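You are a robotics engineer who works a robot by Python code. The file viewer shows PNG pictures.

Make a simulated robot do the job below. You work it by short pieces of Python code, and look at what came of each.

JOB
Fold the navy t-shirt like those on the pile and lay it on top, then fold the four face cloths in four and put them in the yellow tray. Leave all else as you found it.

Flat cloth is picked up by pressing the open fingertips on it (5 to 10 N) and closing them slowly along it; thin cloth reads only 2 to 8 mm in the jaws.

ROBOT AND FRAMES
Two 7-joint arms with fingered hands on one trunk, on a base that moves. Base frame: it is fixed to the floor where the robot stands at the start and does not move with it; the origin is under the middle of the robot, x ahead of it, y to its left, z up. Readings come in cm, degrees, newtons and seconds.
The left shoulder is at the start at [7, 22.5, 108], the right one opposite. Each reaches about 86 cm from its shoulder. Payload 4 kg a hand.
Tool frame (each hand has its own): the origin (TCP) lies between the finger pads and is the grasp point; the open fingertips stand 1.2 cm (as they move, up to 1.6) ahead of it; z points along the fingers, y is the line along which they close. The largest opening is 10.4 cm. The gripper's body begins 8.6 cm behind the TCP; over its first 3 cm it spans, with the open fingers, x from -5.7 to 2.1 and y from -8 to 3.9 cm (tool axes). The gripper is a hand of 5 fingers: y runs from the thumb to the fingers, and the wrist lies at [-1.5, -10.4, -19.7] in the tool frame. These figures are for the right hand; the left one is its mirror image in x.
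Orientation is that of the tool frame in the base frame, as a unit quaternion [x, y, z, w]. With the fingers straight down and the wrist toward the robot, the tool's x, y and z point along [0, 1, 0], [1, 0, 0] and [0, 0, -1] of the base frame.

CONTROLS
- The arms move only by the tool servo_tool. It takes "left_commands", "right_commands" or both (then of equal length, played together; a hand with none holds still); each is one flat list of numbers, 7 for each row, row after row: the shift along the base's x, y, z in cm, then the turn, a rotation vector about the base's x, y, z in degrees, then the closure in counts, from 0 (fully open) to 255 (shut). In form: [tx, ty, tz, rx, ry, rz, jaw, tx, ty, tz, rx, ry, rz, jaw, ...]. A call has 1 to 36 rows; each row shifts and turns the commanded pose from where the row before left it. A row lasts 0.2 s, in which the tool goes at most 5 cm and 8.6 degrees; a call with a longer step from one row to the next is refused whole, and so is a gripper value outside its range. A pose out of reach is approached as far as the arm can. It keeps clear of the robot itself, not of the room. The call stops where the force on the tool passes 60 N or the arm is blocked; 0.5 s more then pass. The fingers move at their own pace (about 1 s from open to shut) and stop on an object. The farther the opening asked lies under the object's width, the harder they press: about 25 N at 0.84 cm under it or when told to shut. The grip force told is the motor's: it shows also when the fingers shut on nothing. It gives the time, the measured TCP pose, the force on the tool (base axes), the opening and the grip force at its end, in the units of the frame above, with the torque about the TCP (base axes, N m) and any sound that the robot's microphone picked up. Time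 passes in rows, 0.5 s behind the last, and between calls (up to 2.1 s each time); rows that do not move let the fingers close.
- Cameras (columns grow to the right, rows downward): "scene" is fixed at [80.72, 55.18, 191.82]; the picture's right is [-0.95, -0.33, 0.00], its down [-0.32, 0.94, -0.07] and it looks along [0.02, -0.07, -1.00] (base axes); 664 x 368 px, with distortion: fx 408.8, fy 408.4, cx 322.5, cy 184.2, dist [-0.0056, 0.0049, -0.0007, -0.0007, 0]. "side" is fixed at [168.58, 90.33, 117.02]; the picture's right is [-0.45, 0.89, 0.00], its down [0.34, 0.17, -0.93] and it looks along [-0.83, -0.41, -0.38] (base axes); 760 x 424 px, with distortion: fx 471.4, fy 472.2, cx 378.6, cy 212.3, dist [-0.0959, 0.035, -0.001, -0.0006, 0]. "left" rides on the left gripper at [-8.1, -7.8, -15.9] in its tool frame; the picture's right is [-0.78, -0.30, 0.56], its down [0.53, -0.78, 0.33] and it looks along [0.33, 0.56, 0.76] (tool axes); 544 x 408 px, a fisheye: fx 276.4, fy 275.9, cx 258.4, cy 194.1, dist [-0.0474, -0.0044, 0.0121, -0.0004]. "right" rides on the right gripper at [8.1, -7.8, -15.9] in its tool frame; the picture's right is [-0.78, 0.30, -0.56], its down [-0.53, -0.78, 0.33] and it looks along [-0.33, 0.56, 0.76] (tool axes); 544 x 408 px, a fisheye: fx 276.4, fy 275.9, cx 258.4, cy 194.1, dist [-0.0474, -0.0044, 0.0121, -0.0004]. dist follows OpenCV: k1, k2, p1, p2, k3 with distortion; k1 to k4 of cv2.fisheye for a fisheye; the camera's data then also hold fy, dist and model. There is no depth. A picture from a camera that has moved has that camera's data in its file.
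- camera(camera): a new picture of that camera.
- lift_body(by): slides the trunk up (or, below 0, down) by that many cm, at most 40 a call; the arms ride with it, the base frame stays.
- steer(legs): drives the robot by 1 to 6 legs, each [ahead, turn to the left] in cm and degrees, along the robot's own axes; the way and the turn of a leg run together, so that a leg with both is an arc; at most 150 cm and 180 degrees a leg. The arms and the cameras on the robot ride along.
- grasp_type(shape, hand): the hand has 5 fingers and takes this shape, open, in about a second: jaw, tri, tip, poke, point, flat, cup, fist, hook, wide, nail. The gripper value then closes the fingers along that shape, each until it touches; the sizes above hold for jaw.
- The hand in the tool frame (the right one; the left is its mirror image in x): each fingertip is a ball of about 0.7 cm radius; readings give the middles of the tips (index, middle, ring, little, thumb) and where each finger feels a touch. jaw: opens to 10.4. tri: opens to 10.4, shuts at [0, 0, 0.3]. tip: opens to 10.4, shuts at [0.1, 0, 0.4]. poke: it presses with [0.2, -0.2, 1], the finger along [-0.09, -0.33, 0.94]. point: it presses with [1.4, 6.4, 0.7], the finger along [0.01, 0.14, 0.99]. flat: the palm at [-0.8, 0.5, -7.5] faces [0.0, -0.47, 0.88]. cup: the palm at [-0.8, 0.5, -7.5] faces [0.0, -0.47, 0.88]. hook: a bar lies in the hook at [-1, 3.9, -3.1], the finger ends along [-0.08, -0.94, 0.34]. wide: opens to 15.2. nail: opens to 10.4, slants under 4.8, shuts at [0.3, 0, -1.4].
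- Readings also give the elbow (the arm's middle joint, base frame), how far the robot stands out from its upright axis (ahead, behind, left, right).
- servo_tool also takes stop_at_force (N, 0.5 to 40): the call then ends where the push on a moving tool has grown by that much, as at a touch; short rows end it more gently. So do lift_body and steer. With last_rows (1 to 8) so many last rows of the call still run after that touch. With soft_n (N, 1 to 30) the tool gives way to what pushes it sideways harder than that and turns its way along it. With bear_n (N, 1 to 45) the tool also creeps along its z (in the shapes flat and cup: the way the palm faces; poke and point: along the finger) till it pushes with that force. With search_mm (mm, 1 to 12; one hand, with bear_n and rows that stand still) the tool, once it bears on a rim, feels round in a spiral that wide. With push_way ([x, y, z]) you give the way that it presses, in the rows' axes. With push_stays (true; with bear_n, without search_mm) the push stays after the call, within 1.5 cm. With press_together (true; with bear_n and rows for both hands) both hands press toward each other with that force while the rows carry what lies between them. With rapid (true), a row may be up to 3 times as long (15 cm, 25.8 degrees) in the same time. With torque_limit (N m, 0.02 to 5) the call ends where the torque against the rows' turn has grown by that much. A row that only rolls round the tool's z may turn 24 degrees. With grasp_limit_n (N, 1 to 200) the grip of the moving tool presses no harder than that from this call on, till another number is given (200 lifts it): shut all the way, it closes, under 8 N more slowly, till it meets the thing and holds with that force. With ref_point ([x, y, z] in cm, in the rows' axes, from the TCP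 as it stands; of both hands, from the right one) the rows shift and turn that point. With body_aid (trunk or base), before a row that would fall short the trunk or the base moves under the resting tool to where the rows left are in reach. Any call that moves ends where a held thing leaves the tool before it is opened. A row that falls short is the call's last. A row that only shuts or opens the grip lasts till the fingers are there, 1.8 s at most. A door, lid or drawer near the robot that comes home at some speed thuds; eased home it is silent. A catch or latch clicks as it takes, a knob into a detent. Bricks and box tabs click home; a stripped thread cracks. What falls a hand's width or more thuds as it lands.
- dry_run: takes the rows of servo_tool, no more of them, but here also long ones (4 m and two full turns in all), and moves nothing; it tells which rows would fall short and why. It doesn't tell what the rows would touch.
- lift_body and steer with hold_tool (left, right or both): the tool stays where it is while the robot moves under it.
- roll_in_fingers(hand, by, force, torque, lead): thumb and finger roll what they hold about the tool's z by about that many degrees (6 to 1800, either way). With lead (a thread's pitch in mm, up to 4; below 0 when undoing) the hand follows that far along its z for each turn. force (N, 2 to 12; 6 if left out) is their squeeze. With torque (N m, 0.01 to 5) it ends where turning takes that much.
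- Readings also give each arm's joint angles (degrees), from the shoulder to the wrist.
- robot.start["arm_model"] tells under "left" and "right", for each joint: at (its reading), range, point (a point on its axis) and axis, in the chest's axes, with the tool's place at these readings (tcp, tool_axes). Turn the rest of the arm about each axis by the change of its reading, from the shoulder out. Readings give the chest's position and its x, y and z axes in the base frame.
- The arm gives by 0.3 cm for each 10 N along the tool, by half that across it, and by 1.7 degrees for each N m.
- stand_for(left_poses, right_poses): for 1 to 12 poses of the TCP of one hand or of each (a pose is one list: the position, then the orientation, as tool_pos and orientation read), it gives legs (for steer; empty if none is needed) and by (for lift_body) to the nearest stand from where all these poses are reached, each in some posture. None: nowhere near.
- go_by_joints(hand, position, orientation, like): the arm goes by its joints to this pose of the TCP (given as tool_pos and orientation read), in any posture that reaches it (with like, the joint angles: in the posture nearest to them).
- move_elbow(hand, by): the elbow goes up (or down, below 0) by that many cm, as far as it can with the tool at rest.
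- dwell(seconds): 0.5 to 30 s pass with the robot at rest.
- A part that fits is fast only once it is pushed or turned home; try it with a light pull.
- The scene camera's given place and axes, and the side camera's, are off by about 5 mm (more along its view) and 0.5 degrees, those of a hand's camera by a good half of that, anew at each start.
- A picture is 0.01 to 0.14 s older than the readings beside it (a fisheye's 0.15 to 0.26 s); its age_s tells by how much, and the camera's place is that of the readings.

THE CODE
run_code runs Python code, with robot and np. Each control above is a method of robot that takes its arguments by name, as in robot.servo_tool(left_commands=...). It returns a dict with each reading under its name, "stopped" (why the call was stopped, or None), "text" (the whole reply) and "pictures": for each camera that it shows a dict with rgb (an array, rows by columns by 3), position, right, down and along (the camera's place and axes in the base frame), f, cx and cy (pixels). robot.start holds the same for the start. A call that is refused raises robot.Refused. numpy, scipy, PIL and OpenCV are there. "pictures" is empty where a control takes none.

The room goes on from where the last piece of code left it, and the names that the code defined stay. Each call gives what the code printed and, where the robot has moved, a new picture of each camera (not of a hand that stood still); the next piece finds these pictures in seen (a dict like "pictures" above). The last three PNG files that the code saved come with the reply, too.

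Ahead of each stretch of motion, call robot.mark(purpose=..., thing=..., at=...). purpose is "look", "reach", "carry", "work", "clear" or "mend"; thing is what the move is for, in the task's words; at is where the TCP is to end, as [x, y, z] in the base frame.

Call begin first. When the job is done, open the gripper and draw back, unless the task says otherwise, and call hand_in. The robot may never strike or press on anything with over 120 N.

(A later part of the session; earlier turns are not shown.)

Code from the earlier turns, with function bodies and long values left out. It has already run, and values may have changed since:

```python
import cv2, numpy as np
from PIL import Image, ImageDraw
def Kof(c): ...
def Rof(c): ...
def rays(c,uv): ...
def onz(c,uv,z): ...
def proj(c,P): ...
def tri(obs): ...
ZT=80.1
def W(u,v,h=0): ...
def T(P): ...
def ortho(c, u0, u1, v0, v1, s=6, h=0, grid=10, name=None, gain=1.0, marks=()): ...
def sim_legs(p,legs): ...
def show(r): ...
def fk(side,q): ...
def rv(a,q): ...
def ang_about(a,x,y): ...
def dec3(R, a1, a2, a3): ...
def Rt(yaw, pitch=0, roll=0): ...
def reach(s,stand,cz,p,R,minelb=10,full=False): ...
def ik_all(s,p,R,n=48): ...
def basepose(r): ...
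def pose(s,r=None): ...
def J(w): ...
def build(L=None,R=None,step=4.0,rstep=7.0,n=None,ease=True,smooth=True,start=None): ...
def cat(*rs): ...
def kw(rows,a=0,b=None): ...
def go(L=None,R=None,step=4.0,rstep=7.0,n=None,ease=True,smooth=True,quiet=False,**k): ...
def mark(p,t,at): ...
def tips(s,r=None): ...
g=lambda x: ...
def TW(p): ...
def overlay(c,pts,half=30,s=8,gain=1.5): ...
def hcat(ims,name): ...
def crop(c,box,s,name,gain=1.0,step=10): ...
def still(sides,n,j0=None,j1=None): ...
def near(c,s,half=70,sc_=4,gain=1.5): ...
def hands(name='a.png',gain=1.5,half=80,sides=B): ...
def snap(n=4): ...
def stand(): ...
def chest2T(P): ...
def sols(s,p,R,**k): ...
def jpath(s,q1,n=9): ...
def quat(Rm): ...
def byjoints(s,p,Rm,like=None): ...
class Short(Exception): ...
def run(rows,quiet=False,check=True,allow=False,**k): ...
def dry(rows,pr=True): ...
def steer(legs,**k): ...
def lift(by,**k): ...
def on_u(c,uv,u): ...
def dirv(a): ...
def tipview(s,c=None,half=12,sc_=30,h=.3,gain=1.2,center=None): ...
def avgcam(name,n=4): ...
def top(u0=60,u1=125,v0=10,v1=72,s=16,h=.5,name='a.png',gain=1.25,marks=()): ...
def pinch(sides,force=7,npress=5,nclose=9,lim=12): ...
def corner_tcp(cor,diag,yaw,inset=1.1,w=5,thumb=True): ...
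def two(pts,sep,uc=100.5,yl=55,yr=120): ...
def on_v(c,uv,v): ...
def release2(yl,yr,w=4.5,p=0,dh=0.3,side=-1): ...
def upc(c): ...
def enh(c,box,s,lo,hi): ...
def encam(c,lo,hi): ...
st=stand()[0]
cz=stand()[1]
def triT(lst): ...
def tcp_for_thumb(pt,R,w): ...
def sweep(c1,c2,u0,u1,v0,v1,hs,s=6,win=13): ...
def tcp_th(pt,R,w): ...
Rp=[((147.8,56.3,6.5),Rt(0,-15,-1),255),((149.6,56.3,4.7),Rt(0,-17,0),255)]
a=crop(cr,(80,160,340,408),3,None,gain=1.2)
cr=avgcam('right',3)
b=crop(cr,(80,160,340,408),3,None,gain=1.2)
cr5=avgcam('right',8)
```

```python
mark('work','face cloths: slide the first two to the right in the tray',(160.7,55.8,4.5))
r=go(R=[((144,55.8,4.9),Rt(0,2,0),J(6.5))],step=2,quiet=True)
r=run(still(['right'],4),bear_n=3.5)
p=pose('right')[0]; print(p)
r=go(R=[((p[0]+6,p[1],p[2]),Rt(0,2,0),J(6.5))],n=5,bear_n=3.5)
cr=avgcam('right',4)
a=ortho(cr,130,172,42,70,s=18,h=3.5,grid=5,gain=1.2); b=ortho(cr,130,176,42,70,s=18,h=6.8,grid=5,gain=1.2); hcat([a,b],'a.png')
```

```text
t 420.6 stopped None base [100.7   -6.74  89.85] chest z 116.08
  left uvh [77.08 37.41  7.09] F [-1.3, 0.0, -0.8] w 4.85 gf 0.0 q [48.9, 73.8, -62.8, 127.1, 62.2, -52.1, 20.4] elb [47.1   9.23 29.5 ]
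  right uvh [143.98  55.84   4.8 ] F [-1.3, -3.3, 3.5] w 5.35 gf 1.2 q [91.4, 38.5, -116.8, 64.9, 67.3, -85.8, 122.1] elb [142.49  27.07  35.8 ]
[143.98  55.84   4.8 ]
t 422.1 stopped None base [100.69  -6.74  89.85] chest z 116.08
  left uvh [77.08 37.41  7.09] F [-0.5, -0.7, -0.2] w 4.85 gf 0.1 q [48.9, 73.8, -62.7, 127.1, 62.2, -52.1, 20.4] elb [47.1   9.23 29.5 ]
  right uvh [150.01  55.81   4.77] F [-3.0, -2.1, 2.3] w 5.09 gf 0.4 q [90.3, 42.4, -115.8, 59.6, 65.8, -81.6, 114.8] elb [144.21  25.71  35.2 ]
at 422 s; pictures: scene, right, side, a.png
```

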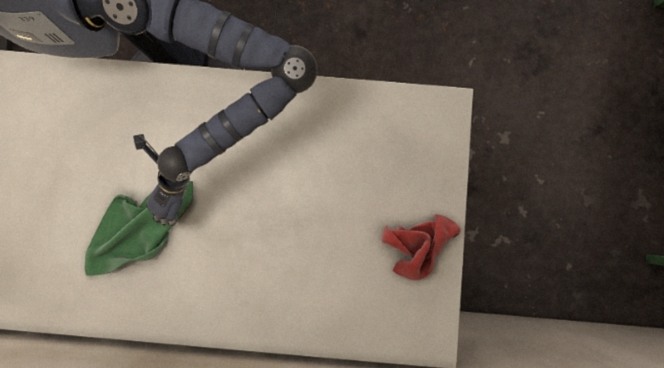

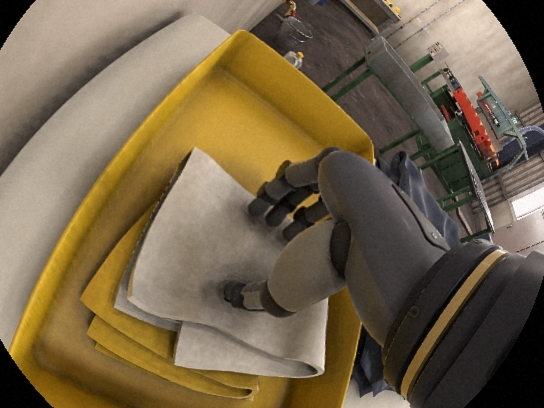

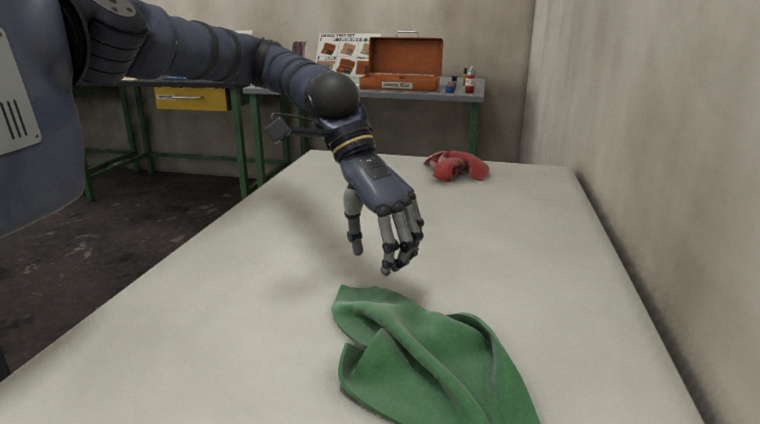

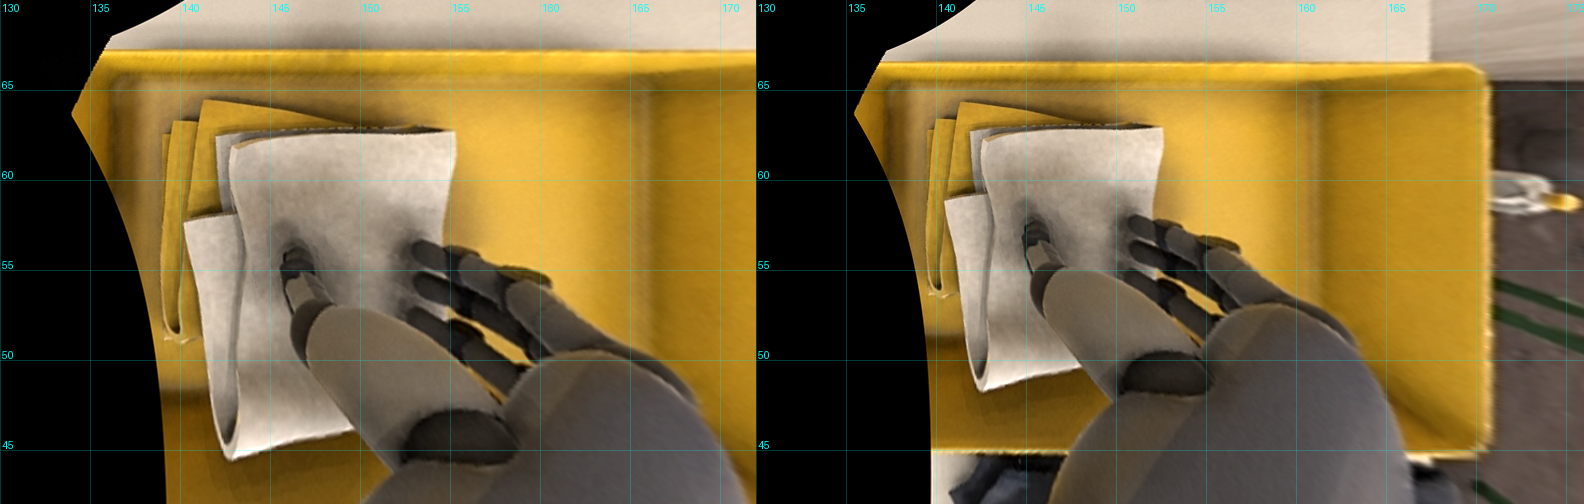

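```python
mark('mend','face cloths: square the stack again',(144.3,55.9,4.8))
p=pose('right')[0]
r=go(R=[((144.3,55.9,p[2]),Rt(0,2,0),J(6.5))],n=5,bear_n=3.5)
cr=avgcam('right',4)
a=ortho(cr,130,172,42,70,s=24,h=3.5,grid=5,gain=1.2,name='a.png')
```

```text
t 423.6 stopped None base [100.74  -6.75  89.84] chest z 116.08
  left uvh [77.12 37.41  7.1 ] F [-1.0, -1.3, -0.1] w 4.85 gf 0.1 q [48.9, 73.7, -62.8, 127.1, 62.1, -52.1, 20.4] elb [47.1   9.23 29.5 ]
  right uvh [144.42  55.8    4.47] F [2.8, -2.8, 3.2] w 4.13 gf 0.5 q [89.6, 38.8, -114.0, 63.8, 65.4, -86.7, 120.8] elb [142.57  26.95  35.  ]
at 424 s; pictures: scene, right, side, a.png
```

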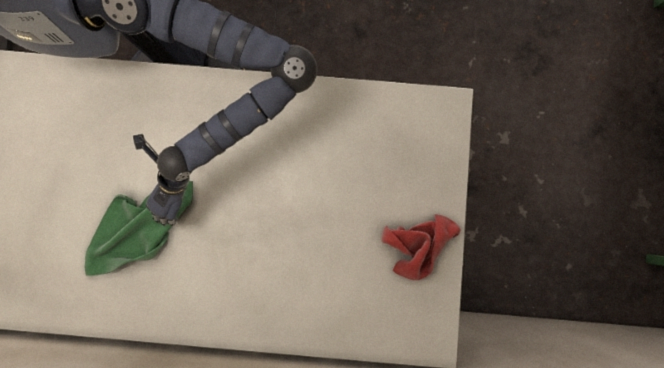

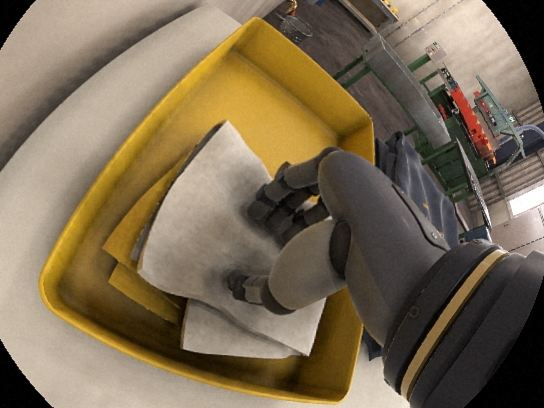

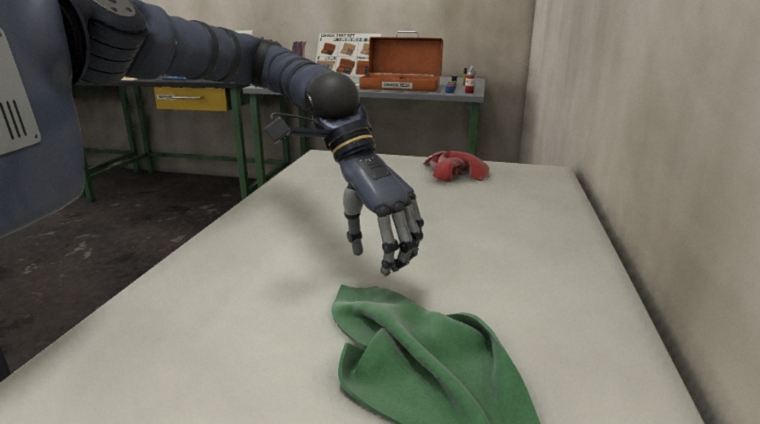

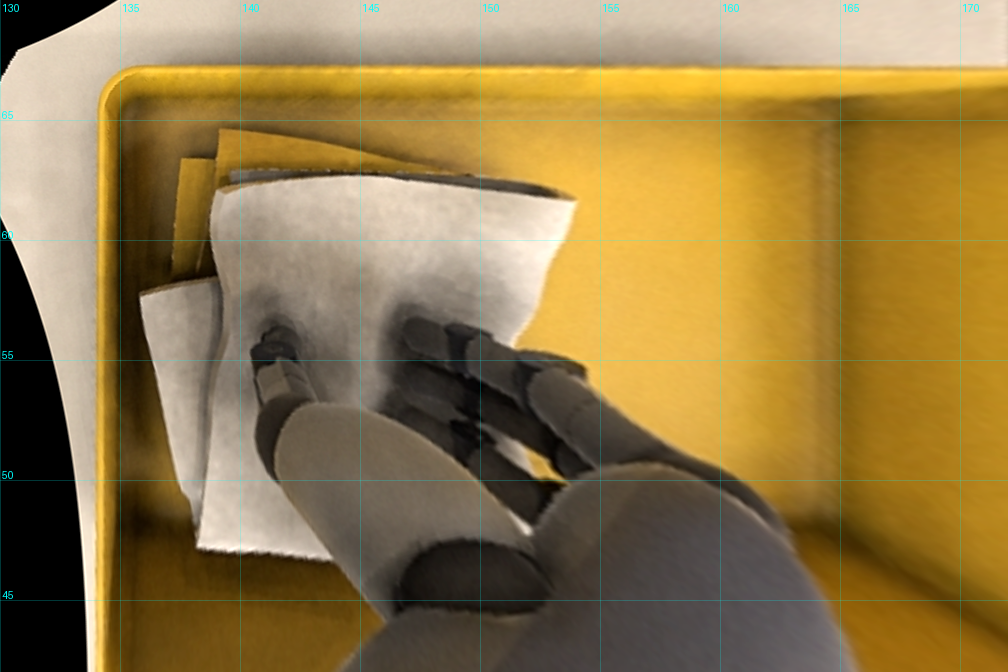

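```python
G=dict(left=avgcam('left',8),side=avgcam('side',8),scene=avgcam('scene',8))
crop(G['left'],(290,60,390,170),8,'a.png',gain=1.6)
crop(G['side'],(320,300,430,424),8,'b.png',gain=1.6)
crop(G['scene'],(85,175,200,260),9,'c.png',gain=1.7)
print('C',triT([(G['left'],(338,305)),(G['side'],(341,284)),(G['scene'],(193,181))]))
```

```text
C (array([74.55, 31.88,  0.6 ]), [0.36, 0.17, 0.27])
at 424 s; pictures: a.png, b.png, c.png
```

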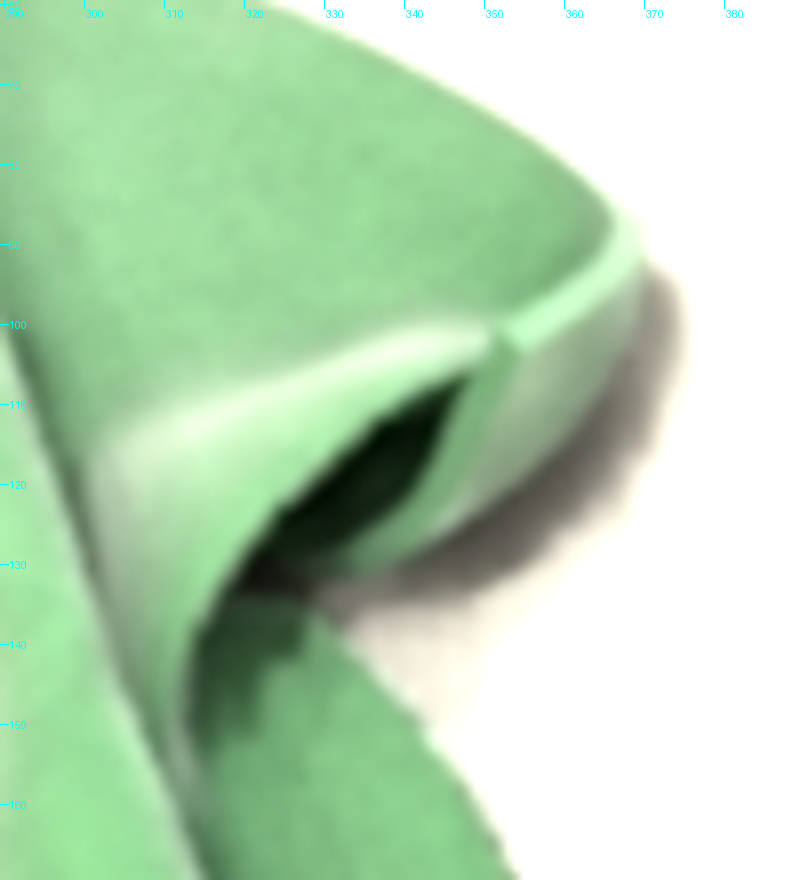

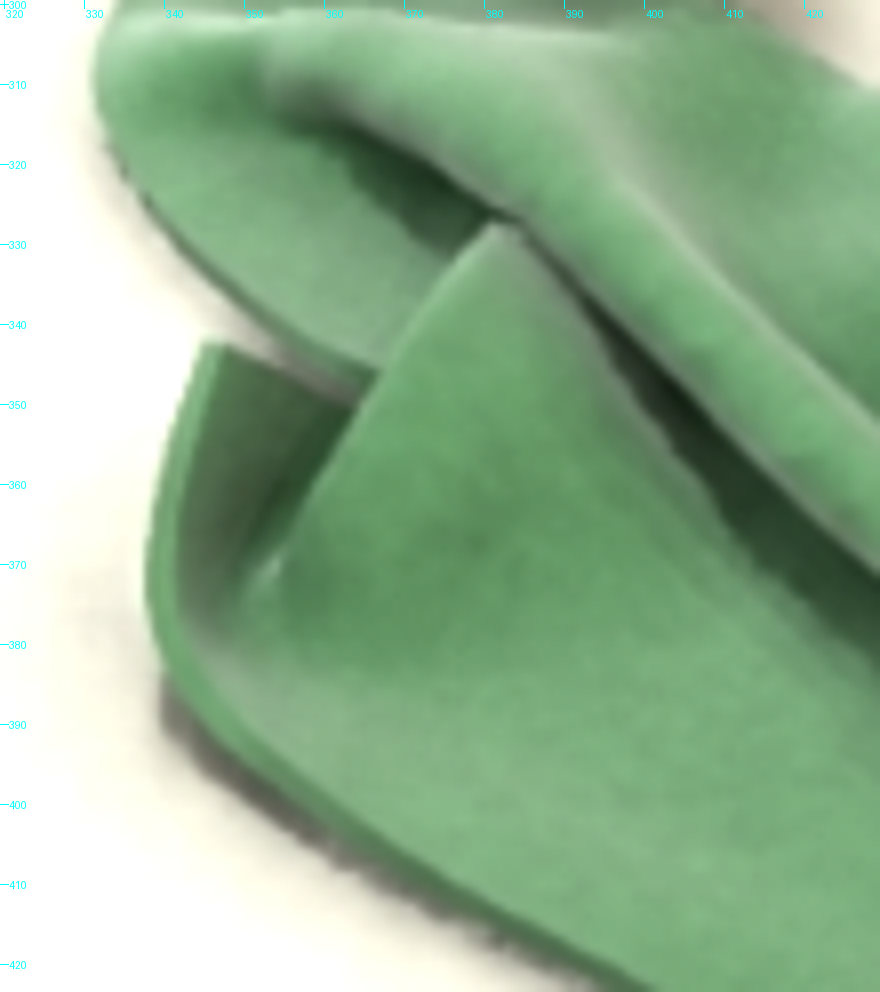

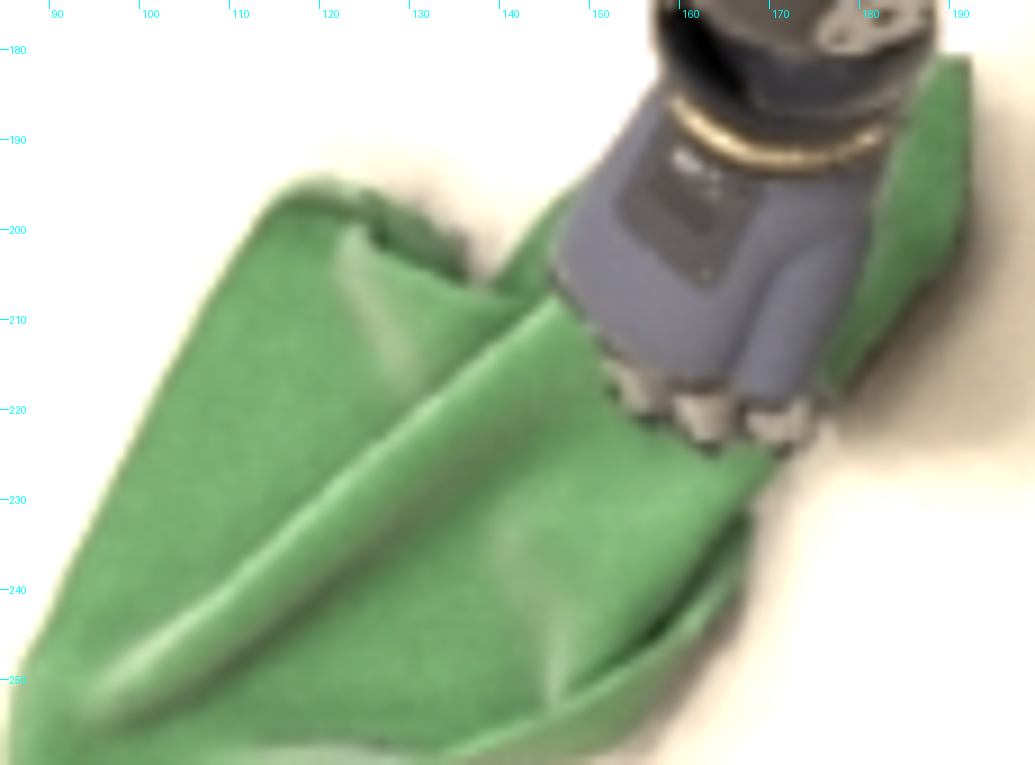

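```python
print('B tip',triT([(G['left'],(353,101)),(G['side'],(346,342.5)),(G['scene'],(126,198))]))
print('B edge bend',triT([(G['left'],(368,88)),(G['side'],(339,372)),(G['scene'],(117,196))]))
print('edge low',triT([(G['left'],(334,130)),(G['scene'],(136,204))]))
print('tent top',triT([(G['left'],(313,135)),(G['side'],(381,327))]),triT([(G['left'],(300,118)),(G['side'],(381,327))]))
print('dimple',triT([(G['left'],(346,101)),(G['side'],(353,371)),(G['scene'],(123,203))]))
ortho(G['scene'],68,105,26,62,s=24,h=1,grid=5,name='a.png',gain=1.6)
```

```text
B tip (array([91.04, 37.68,  3.61]), [0.47, 0.18, 0.57])
B edge bend (array([94.1 , 37.56,  2.02]), [0.33, 0.03, 0.34])
edge low (array([88.82, 39.36,  1.65]), [0.23, 0.23])
tent top (array([87.23, 40.47,  3.34]), [0.24, 0.24]) (array([88.26, 41.19,  4.51]), [0.32, 0.32])
dimple (array([92.59, 39.23,  1.37]), [0.42, 0.55, 0.37])
at 424 s; pictures: a.png
```

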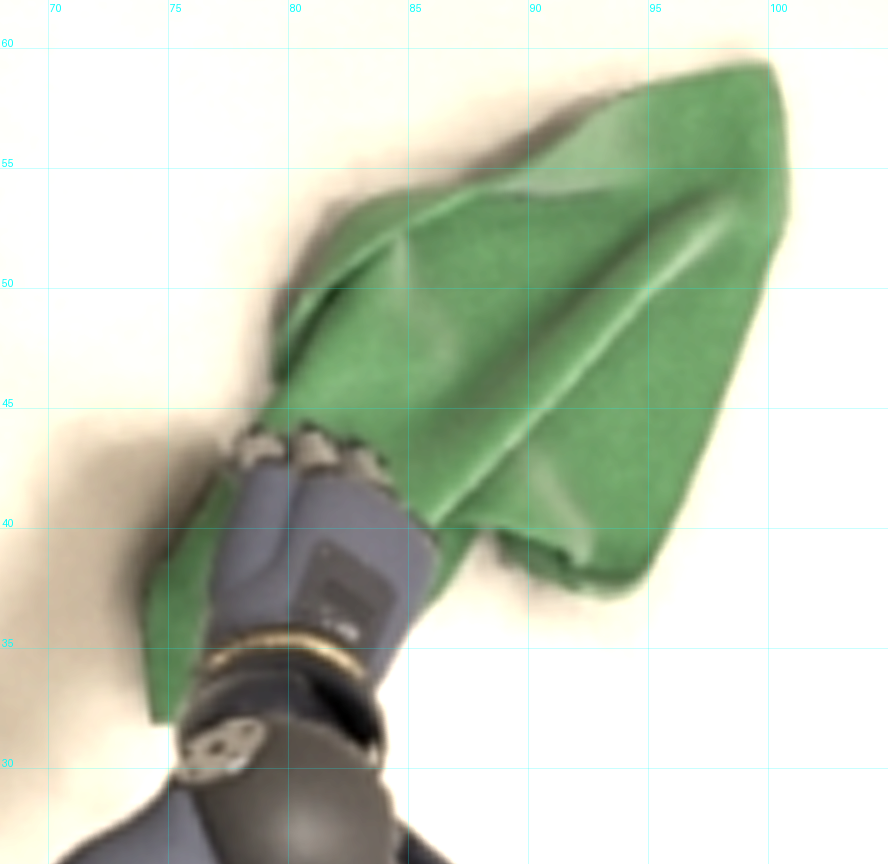

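```python
mark('reach','green face cloth: right corner',(92.3,37.8,2))
go(R=[((144.4,55.8,7.5),Rt(0,2,0),J(4.5))],n=2,ease=False,quiet=True)
Rp=[((141,55,13),Rt(10,4,0),J(4.5)),((120,48,15),Rt(52,4),J(3.5)),((99,39.8,10),Rt(84,3),J(2.8)),((92.3,37.8,6),Rt(90,2.5),J(2.8))]
Lp=[((77,37.4,7.2),Rt(55,-1),J(4.8)),((76,37,8),Rt(52,-2),J(4.6)),((74.5,36.5,8.5),Rt(48,-3),J(4.4)),((74,36.3,8.5),Rt(47,-3),J(4.4))]
r=go(R=Rp,L=Lp,step=4.2)
C=snap(4)
def overlay(c,box,s,side,dh,gain=1.5):
    im=crop(c,box,s,None,gain=gain); D=ImageDraw.Draw(im)
    for t in tips(side)[[0,1,2,4]]:
        for d,col in ((0,'cyan'),(dh,'magenta')):
            x,y=proj(c,W(*(t+[0,0,d]))[None])[0]; X,Y=(x-box[0]+.5)*s,(y-box[1]+.5)*s; D.ellipse([X-5,Y-5,X+5,Y+5],outline=col,width=2)
    return im
overlay(C['right'],(150,170,310,330),6,'right',-4).save('a.png')
overlay(C['side'],(290,270,430,424),6,'right',-4).save('b.png')
overlay(C['left'],(280,20,420,170),6,'right',-4).save('c.png')
```

```text
t 428.9 stopped None base [100.68  -6.7   89.85] chest z 116.07
  left uvh [73.98 36.29  8.48] F [-0.1, -0.8, 0.1] w 4.54 gf 0.1 q [50.6, 79.5, -61.9, 125.3, 76.8, -50.8, 2.2] elb [46.13  7.   31.8 ]
  right uvh [92.25 37.86  6.02] F [1.1, -1.8, 1.2] w 2.88 gf 0.0 q [92.4, 0.6, -111.4, 107.6, 48.4, -84.4, 116.3] elb [121.78  33.24  36.6 ]
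at 429 s; pictures: scene, right, left, side, a.png, b.png, c.png
```

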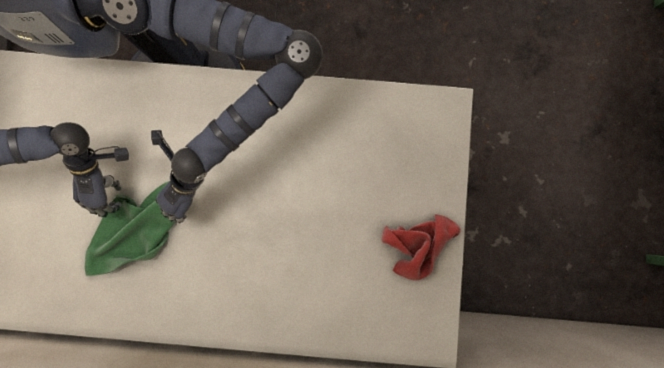

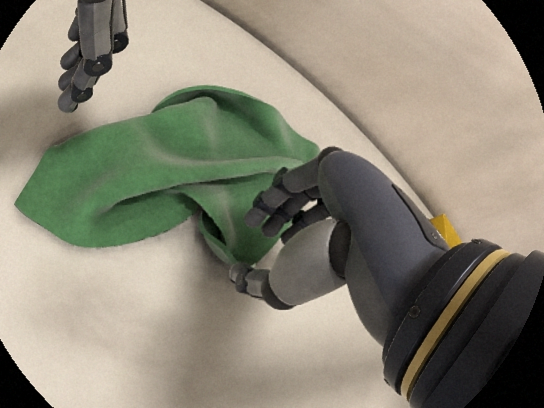

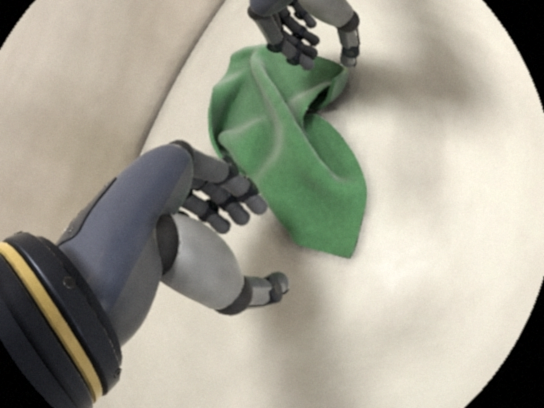

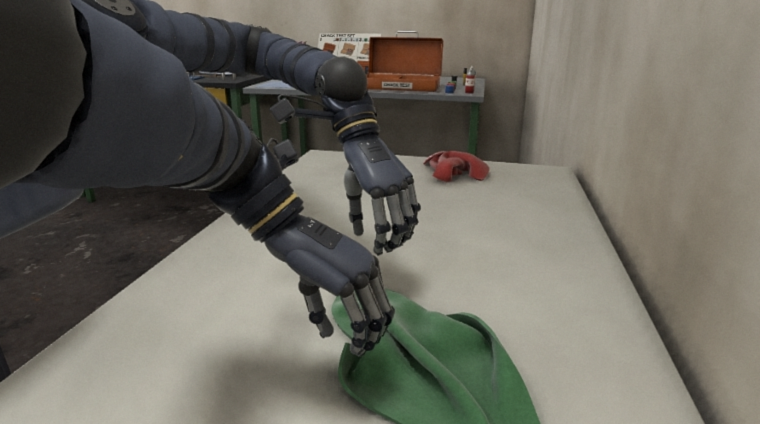

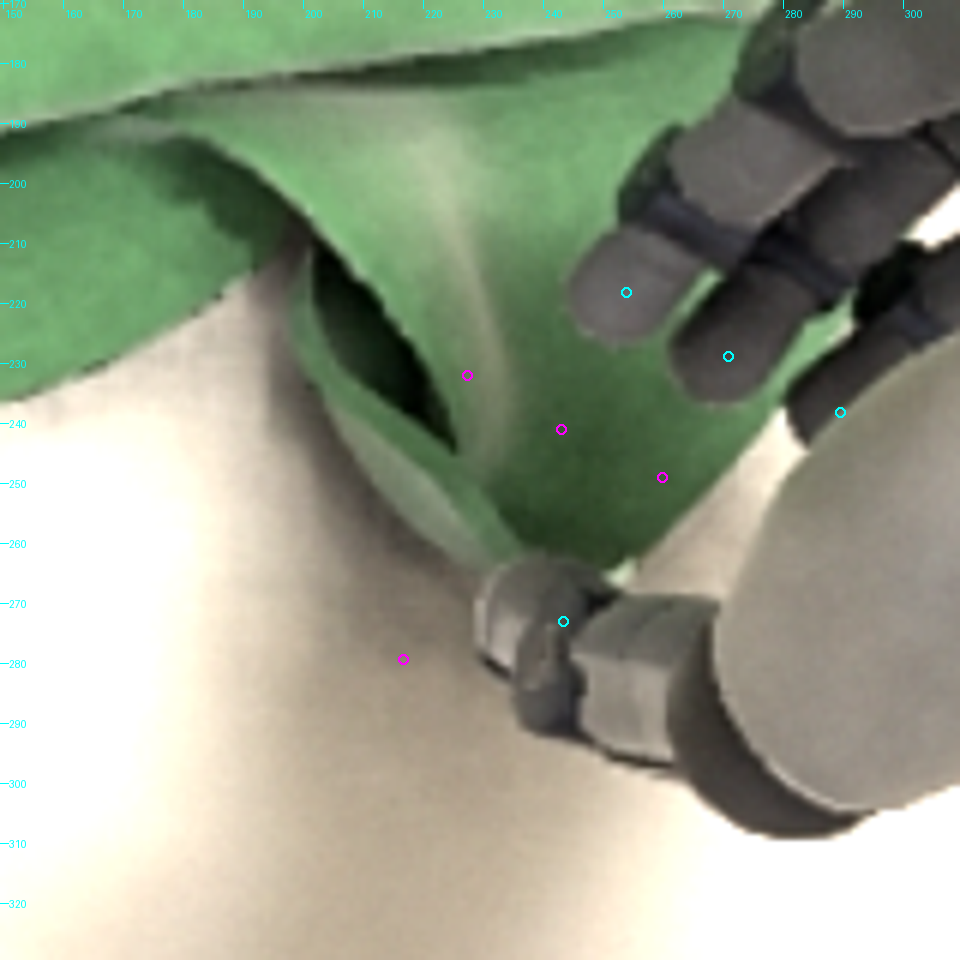

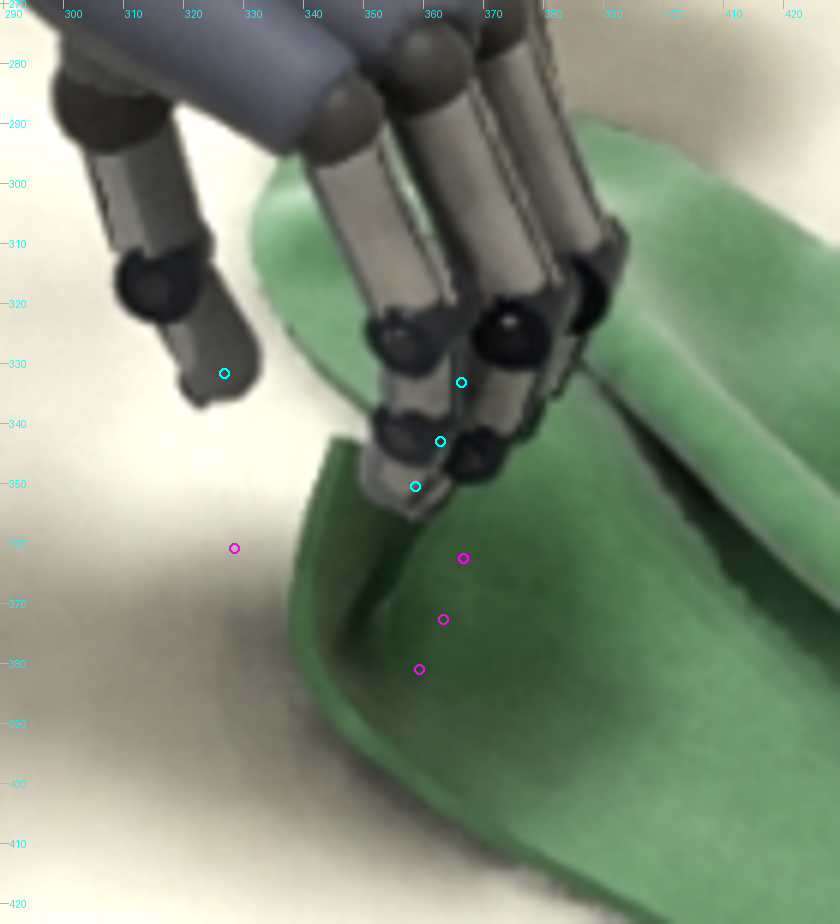

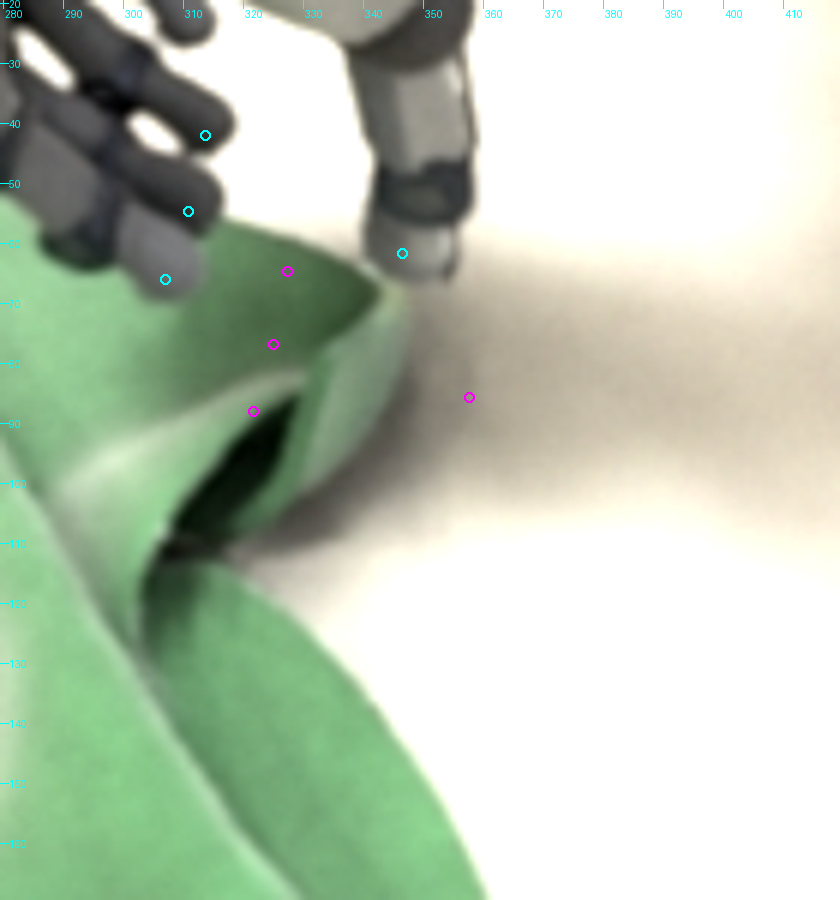

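```python
go(R=[((92.2,37.45,2.1),Rt(88,2.5),J(2.8))],n=4,ease=False,quiet=True)
r=run(cat(still(['right'],5,None,255),still(['right'],1,255,255)),grasp_limit_n=12)
mark('work','green face cloth: pull the near edge straight',(107,41,8))
r=go(R=[((93,37.3,4.5),Rt(90,2.5),255),((99,38.5,7.5),Rt(100,2.5),255),((108,41.5,8),Rt(110,2.5),255)],step=2.2)
C=snap(4)
top(65,125,22,66,16,0.5,'top.png',gain=1.4)
crop(C['right'],(0,60,340,340),3,'a.png',gain=1.4)
crop(C['left'],(180,0,460,280),3,'b.png',gain=1.4)
```

```text
t 432.8 stopped None base [100.7   -6.72  89.85] chest z 116.08
  left uvh [73.99 36.28  8.47] F [0.6, -1.0, 0.7] w 4.54 gf 0.0 q [50.5, 79.4, -61.9, 125.2, 76.8, -50.8, 2.2] elb [46.13  7.   31.8 ]
  right uvh [92.27 37.42  2.1 ] F [0.9, -2.5, -0.1] w 0.5 gf 12.2 q [87.5, -0.8, -114.5, 105.2, 43.6, -84.4, 119.8] elb [121.02  33.12  33.7 ]
t 435.7 stopped None base [100.72  -6.72  89.85] chest z 116.05
  left uvh [74.   36.28  8.48] F [-0.6, -1.2, 0.8] w 4.54 gf 0.1 q [50.3, 79.4, -61.6, 125.3, 76.8, -50.9, 2.2] elb [46.13  7.   31.7 ]
  right uvh [107.94  41.54   8.  ] F [1.2, -0.6, 0.9] w 0.48 gf 12.1 q [102.8, 35.0, -122.1, 123.4, 39.9, -55.1, 90.4] elb [140.8   27.71  41.1 ]
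at 436 s; pictures: scene, right, side, top.png, a.png, b.png
```

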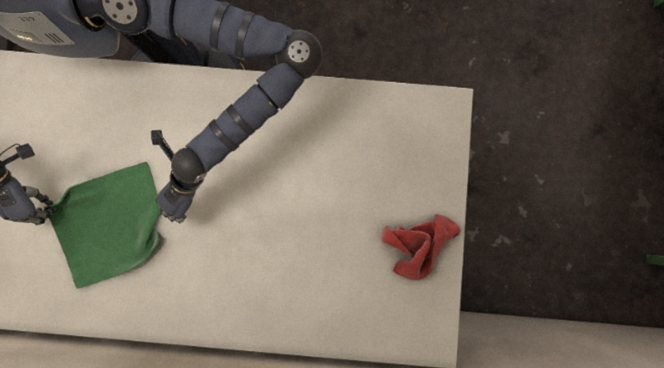

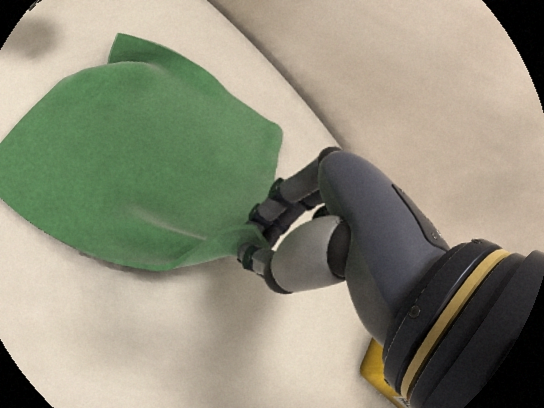

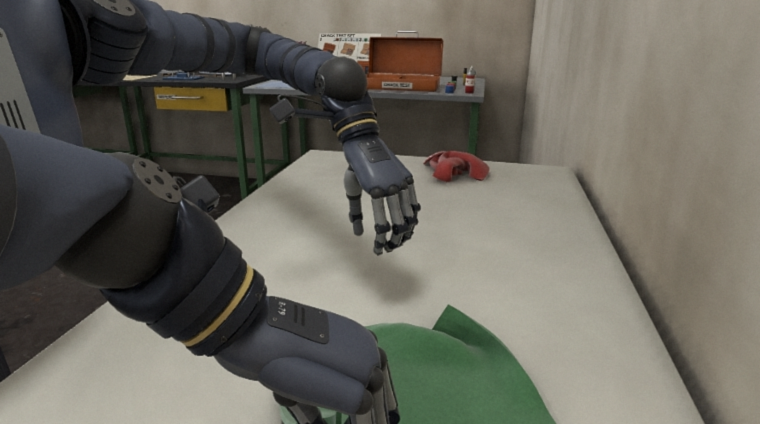

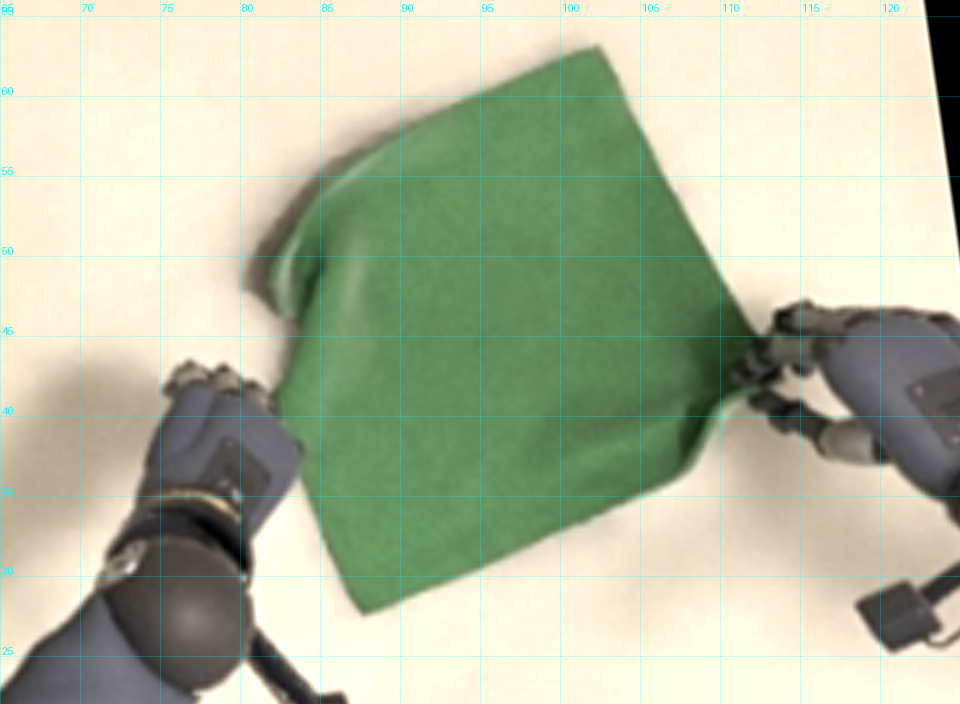

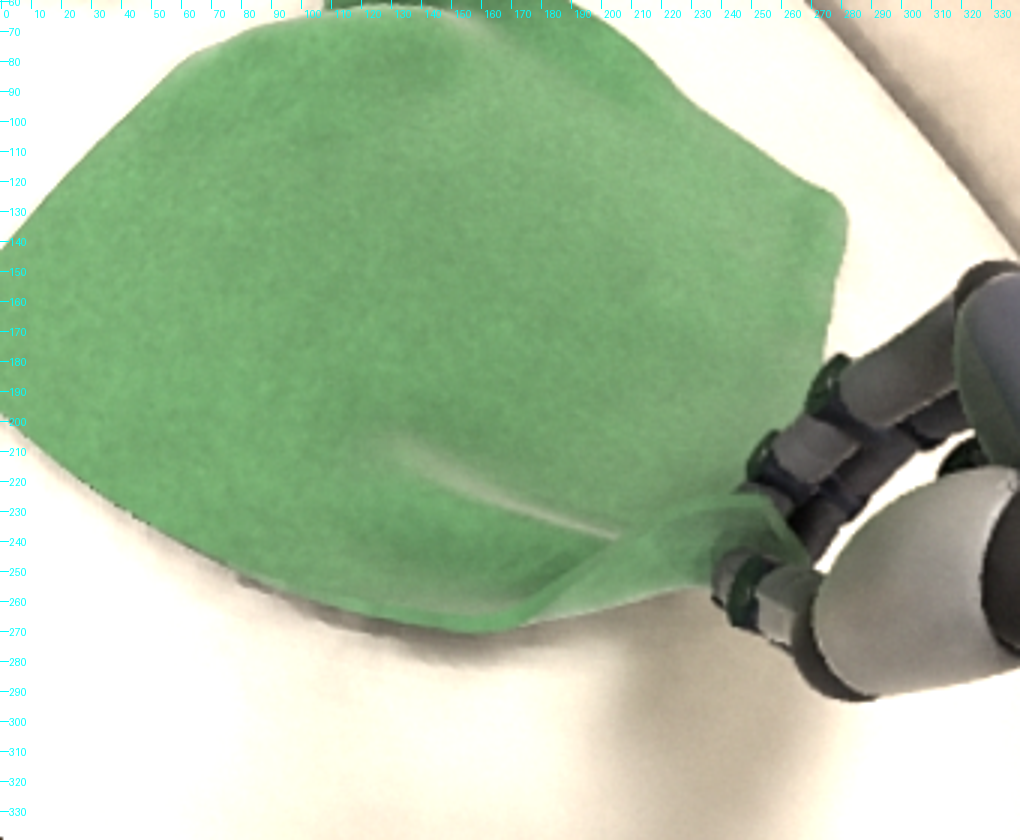

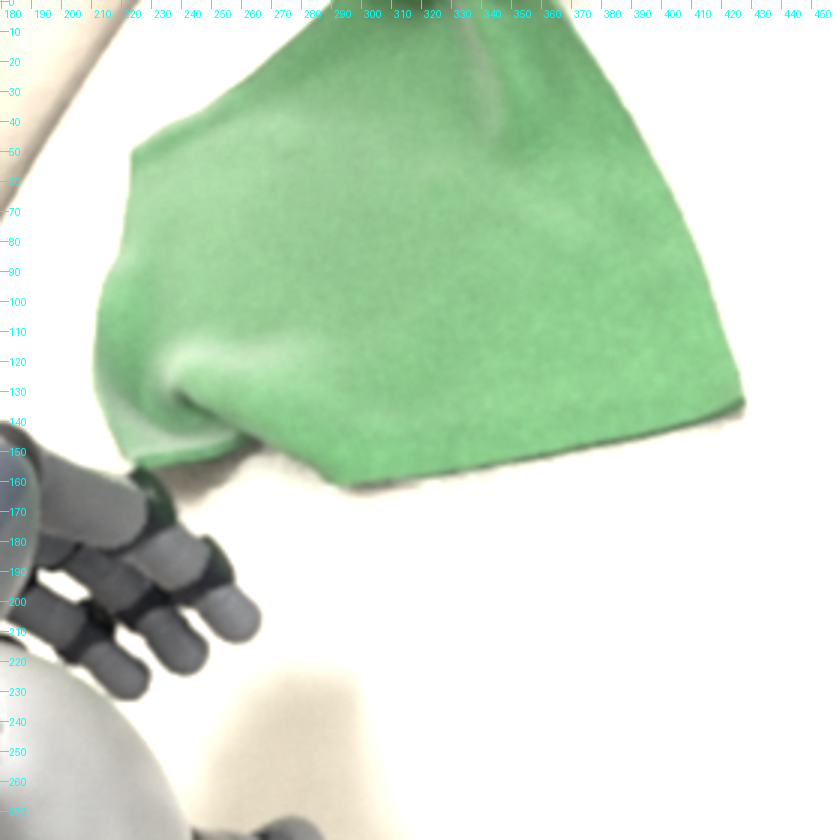

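```python
cor=T(onz(C['left'],[(428,134)],ZT+.5))[0]; print(cor, T(onz(C['scene'],[(147,162)],ZT+.5)))
for yaw in (55,68,80,95):
    p=corner_tcp(cor,68,yaw,w=4.3); print(yaw,p.round(1),[reach('left',st,cz,(*p,h),Rt(yaw,pt)) for h,pt in ((1.8,2.5),(6,2.5),(6,-6))])
print(triT([(C['left'],(223,155)),(C['side'],(448,305)),(C['right'],(118,33))]))
```

```text
[88.23 27.57  0.5 ] [[87.41 27.68  0.5 ]]
55 [90.3 31. ] [7, 3, 7]
68 [89.8 31.3] [6, 1, 6]
80 [89.2 31.5] [5, 1, 5]
95 [88.4 31.5] [6, 2, 5]
(array([81.23, 48.28,  3.66]), [0.22, 0.25, 0.27])
at 436 s; pictures: none, as the robot has not moved
```

```python
mark('reach','green face cloth: near left corner',(97.5,35,1.8))
Lp=[((84,37.5,9),Rt(55,-3),J(4.4)),((96,35.5,6),Rt(66,1),J(4.3))]
Rp=[((114.5,44.3,8),Rt(112,2.5),255),((116.5,45.2,8),Rt(114,2.5),255)]
print([reach('left',st,cz,p,R) for p,R,j in Lp])
r=go(L=Lp,R=Rp,step=3)
C=snap(4)
top(70,125,22,70,16,0.5,'top.png',gain=1.4)
ortho(C['left'],85,112,22,46,s=30,h=.5,grid=5,name='a.png',gain=1.3,marks=[t[:2] for t in tips('left')])
```

```text
[15, 13]
t 438.2 stopped None base [100.75  -6.72  89.85] chest z 116.08
  left uvh [96.01 35.51  6.03] F [0.1, 0.3, -0.1] w 4.32 gf 0.2 q [50.2, 36.4, -71.2, 130.6, 28.5, -85.0, 58.9] elb [60.26 22.09 18.8 ]
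  right uvh [116.61  45.19   8.01] F [1.8, -0.4, -1.4] w 0.48 gf 12.5 q [105.7, 49.0, -126.2, 118.3, 46.2, -40.7, 69.2] elb [147.11  22.5   41.  ]
at 438 s; pictures: scene, right, left, side, top.png, a.png
```

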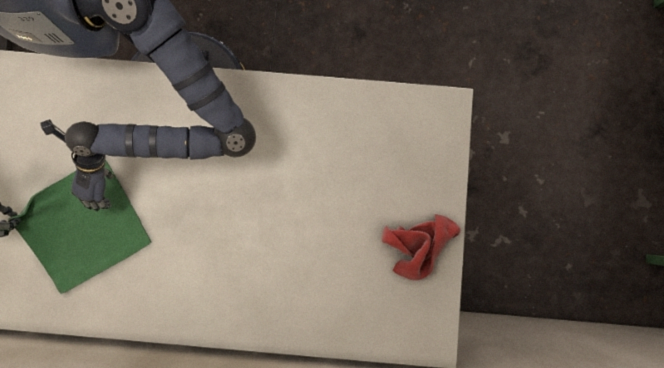

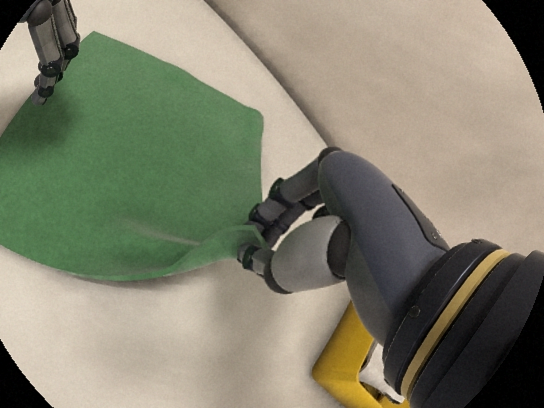

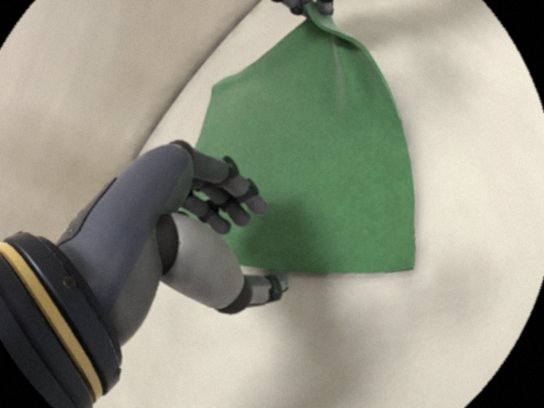

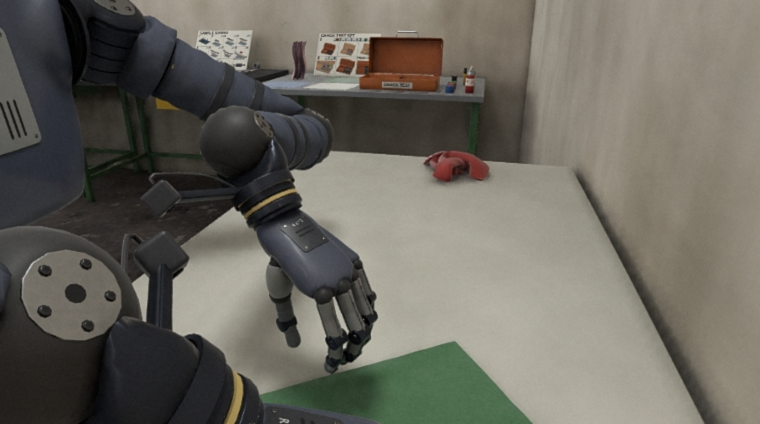

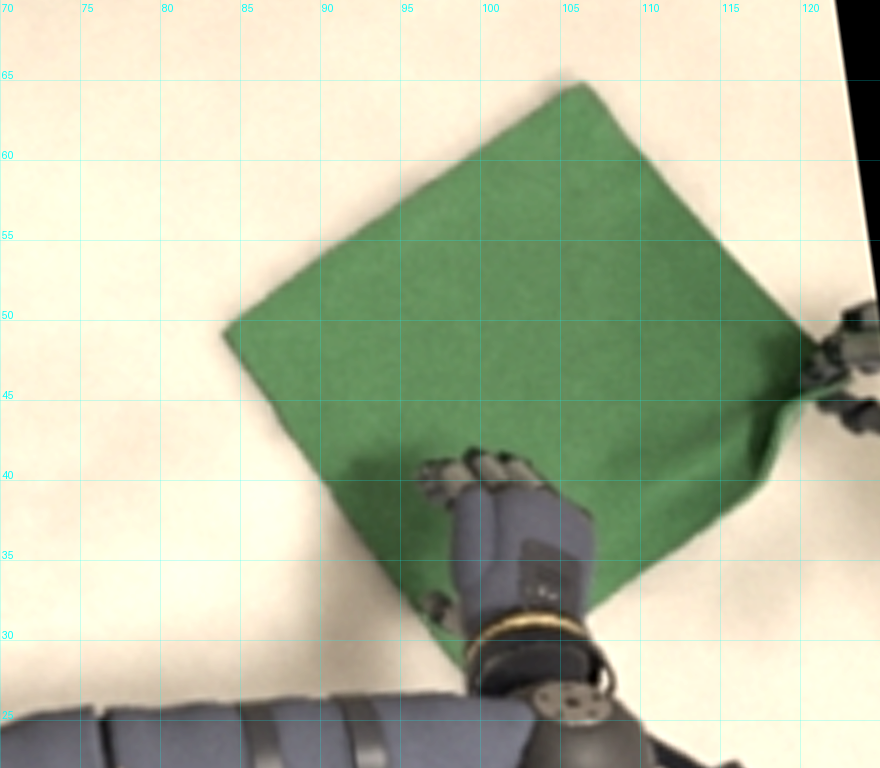

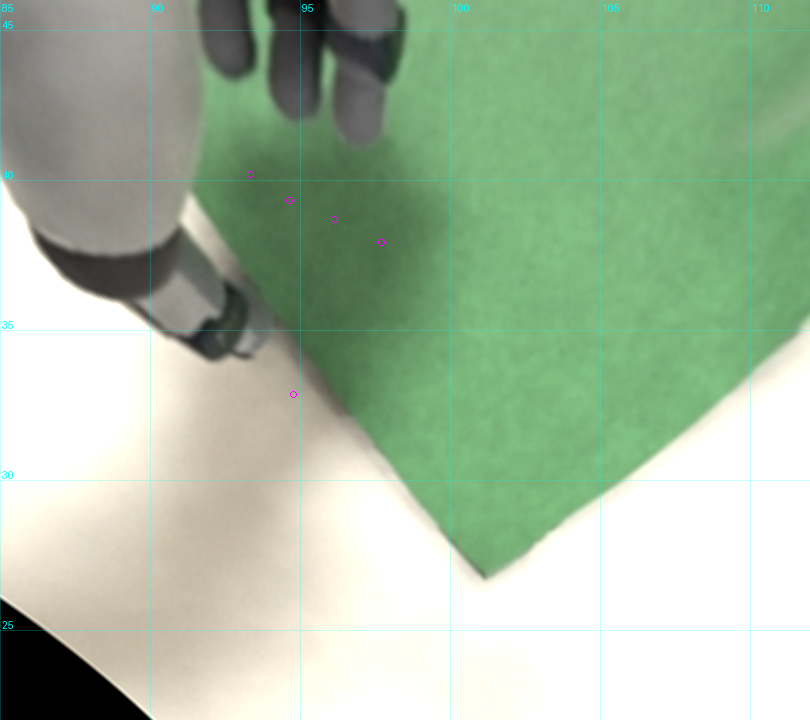

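```python
mark('work','green face cloth: lay the corner flat',(121,43.9,2.2))
Rp=[((118.8,44.5,5),Rt(130,6),255),((120.6,44.0,2.3),Rt(148,12),255)]
Lp=[((96,38.5,6),Rt(92,2),J(4.6)),((95.8,40.6,5.5),Rt(114,2.5),J(5))]
r=go(L=Lp,R=Rp,step=2.0,rstep=7,quiet=True)
d=dirv(148)
p=np.array([120.6,44.0,2.3])
go(R=[(p+np.r_[-1.4*d,-.1],Rt(150,2),J(3.5))],n=3,ease=False,quiet=True)
r=go(R=[((124.8,43.0,1.85),Rt(152,0),J(3.5)),((127,42.8,2.1),Rt(152,0),J(3.5)),((125,44.5,7),Rt(148,1),J(4))],step=1.5)
C=snap(4)
top(75,125,20,70,18,0.5,'top.png',gain=1.4)
a=ortho(C['right'],80,130,20,70,s=16,h=.5,grid=5,gain=1.3); b=ortho(C['left'],80,130,20,70,s=16,h=.5,grid=5,gain=1.3); hcat([b,a],'a.png')
```

```text
t 443.8 stopped None base [100.75  -6.73  89.85] chest z 116.22
  left uvh [95.78 40.63  5.45] F [1.3, 0.4, -1.3] w 4.9 gf 0.2 q [51.9, 19.4, -72.7, 115.1, 16.5, -115.0, 94.1] elb [69.22 25.71 17.  ]
  right uvh [125.07  44.49   6.97] F [1.2, 2.3, -1.0] w 4.03 gf 0.0 q [99.3, 63.1, -119.3, 103.9, 109.3, -33.7, -31.7] elb [151.9   16.54  37.8 ]
at 444 s; pictures: scene, right, left, side, top.png, a.png
```

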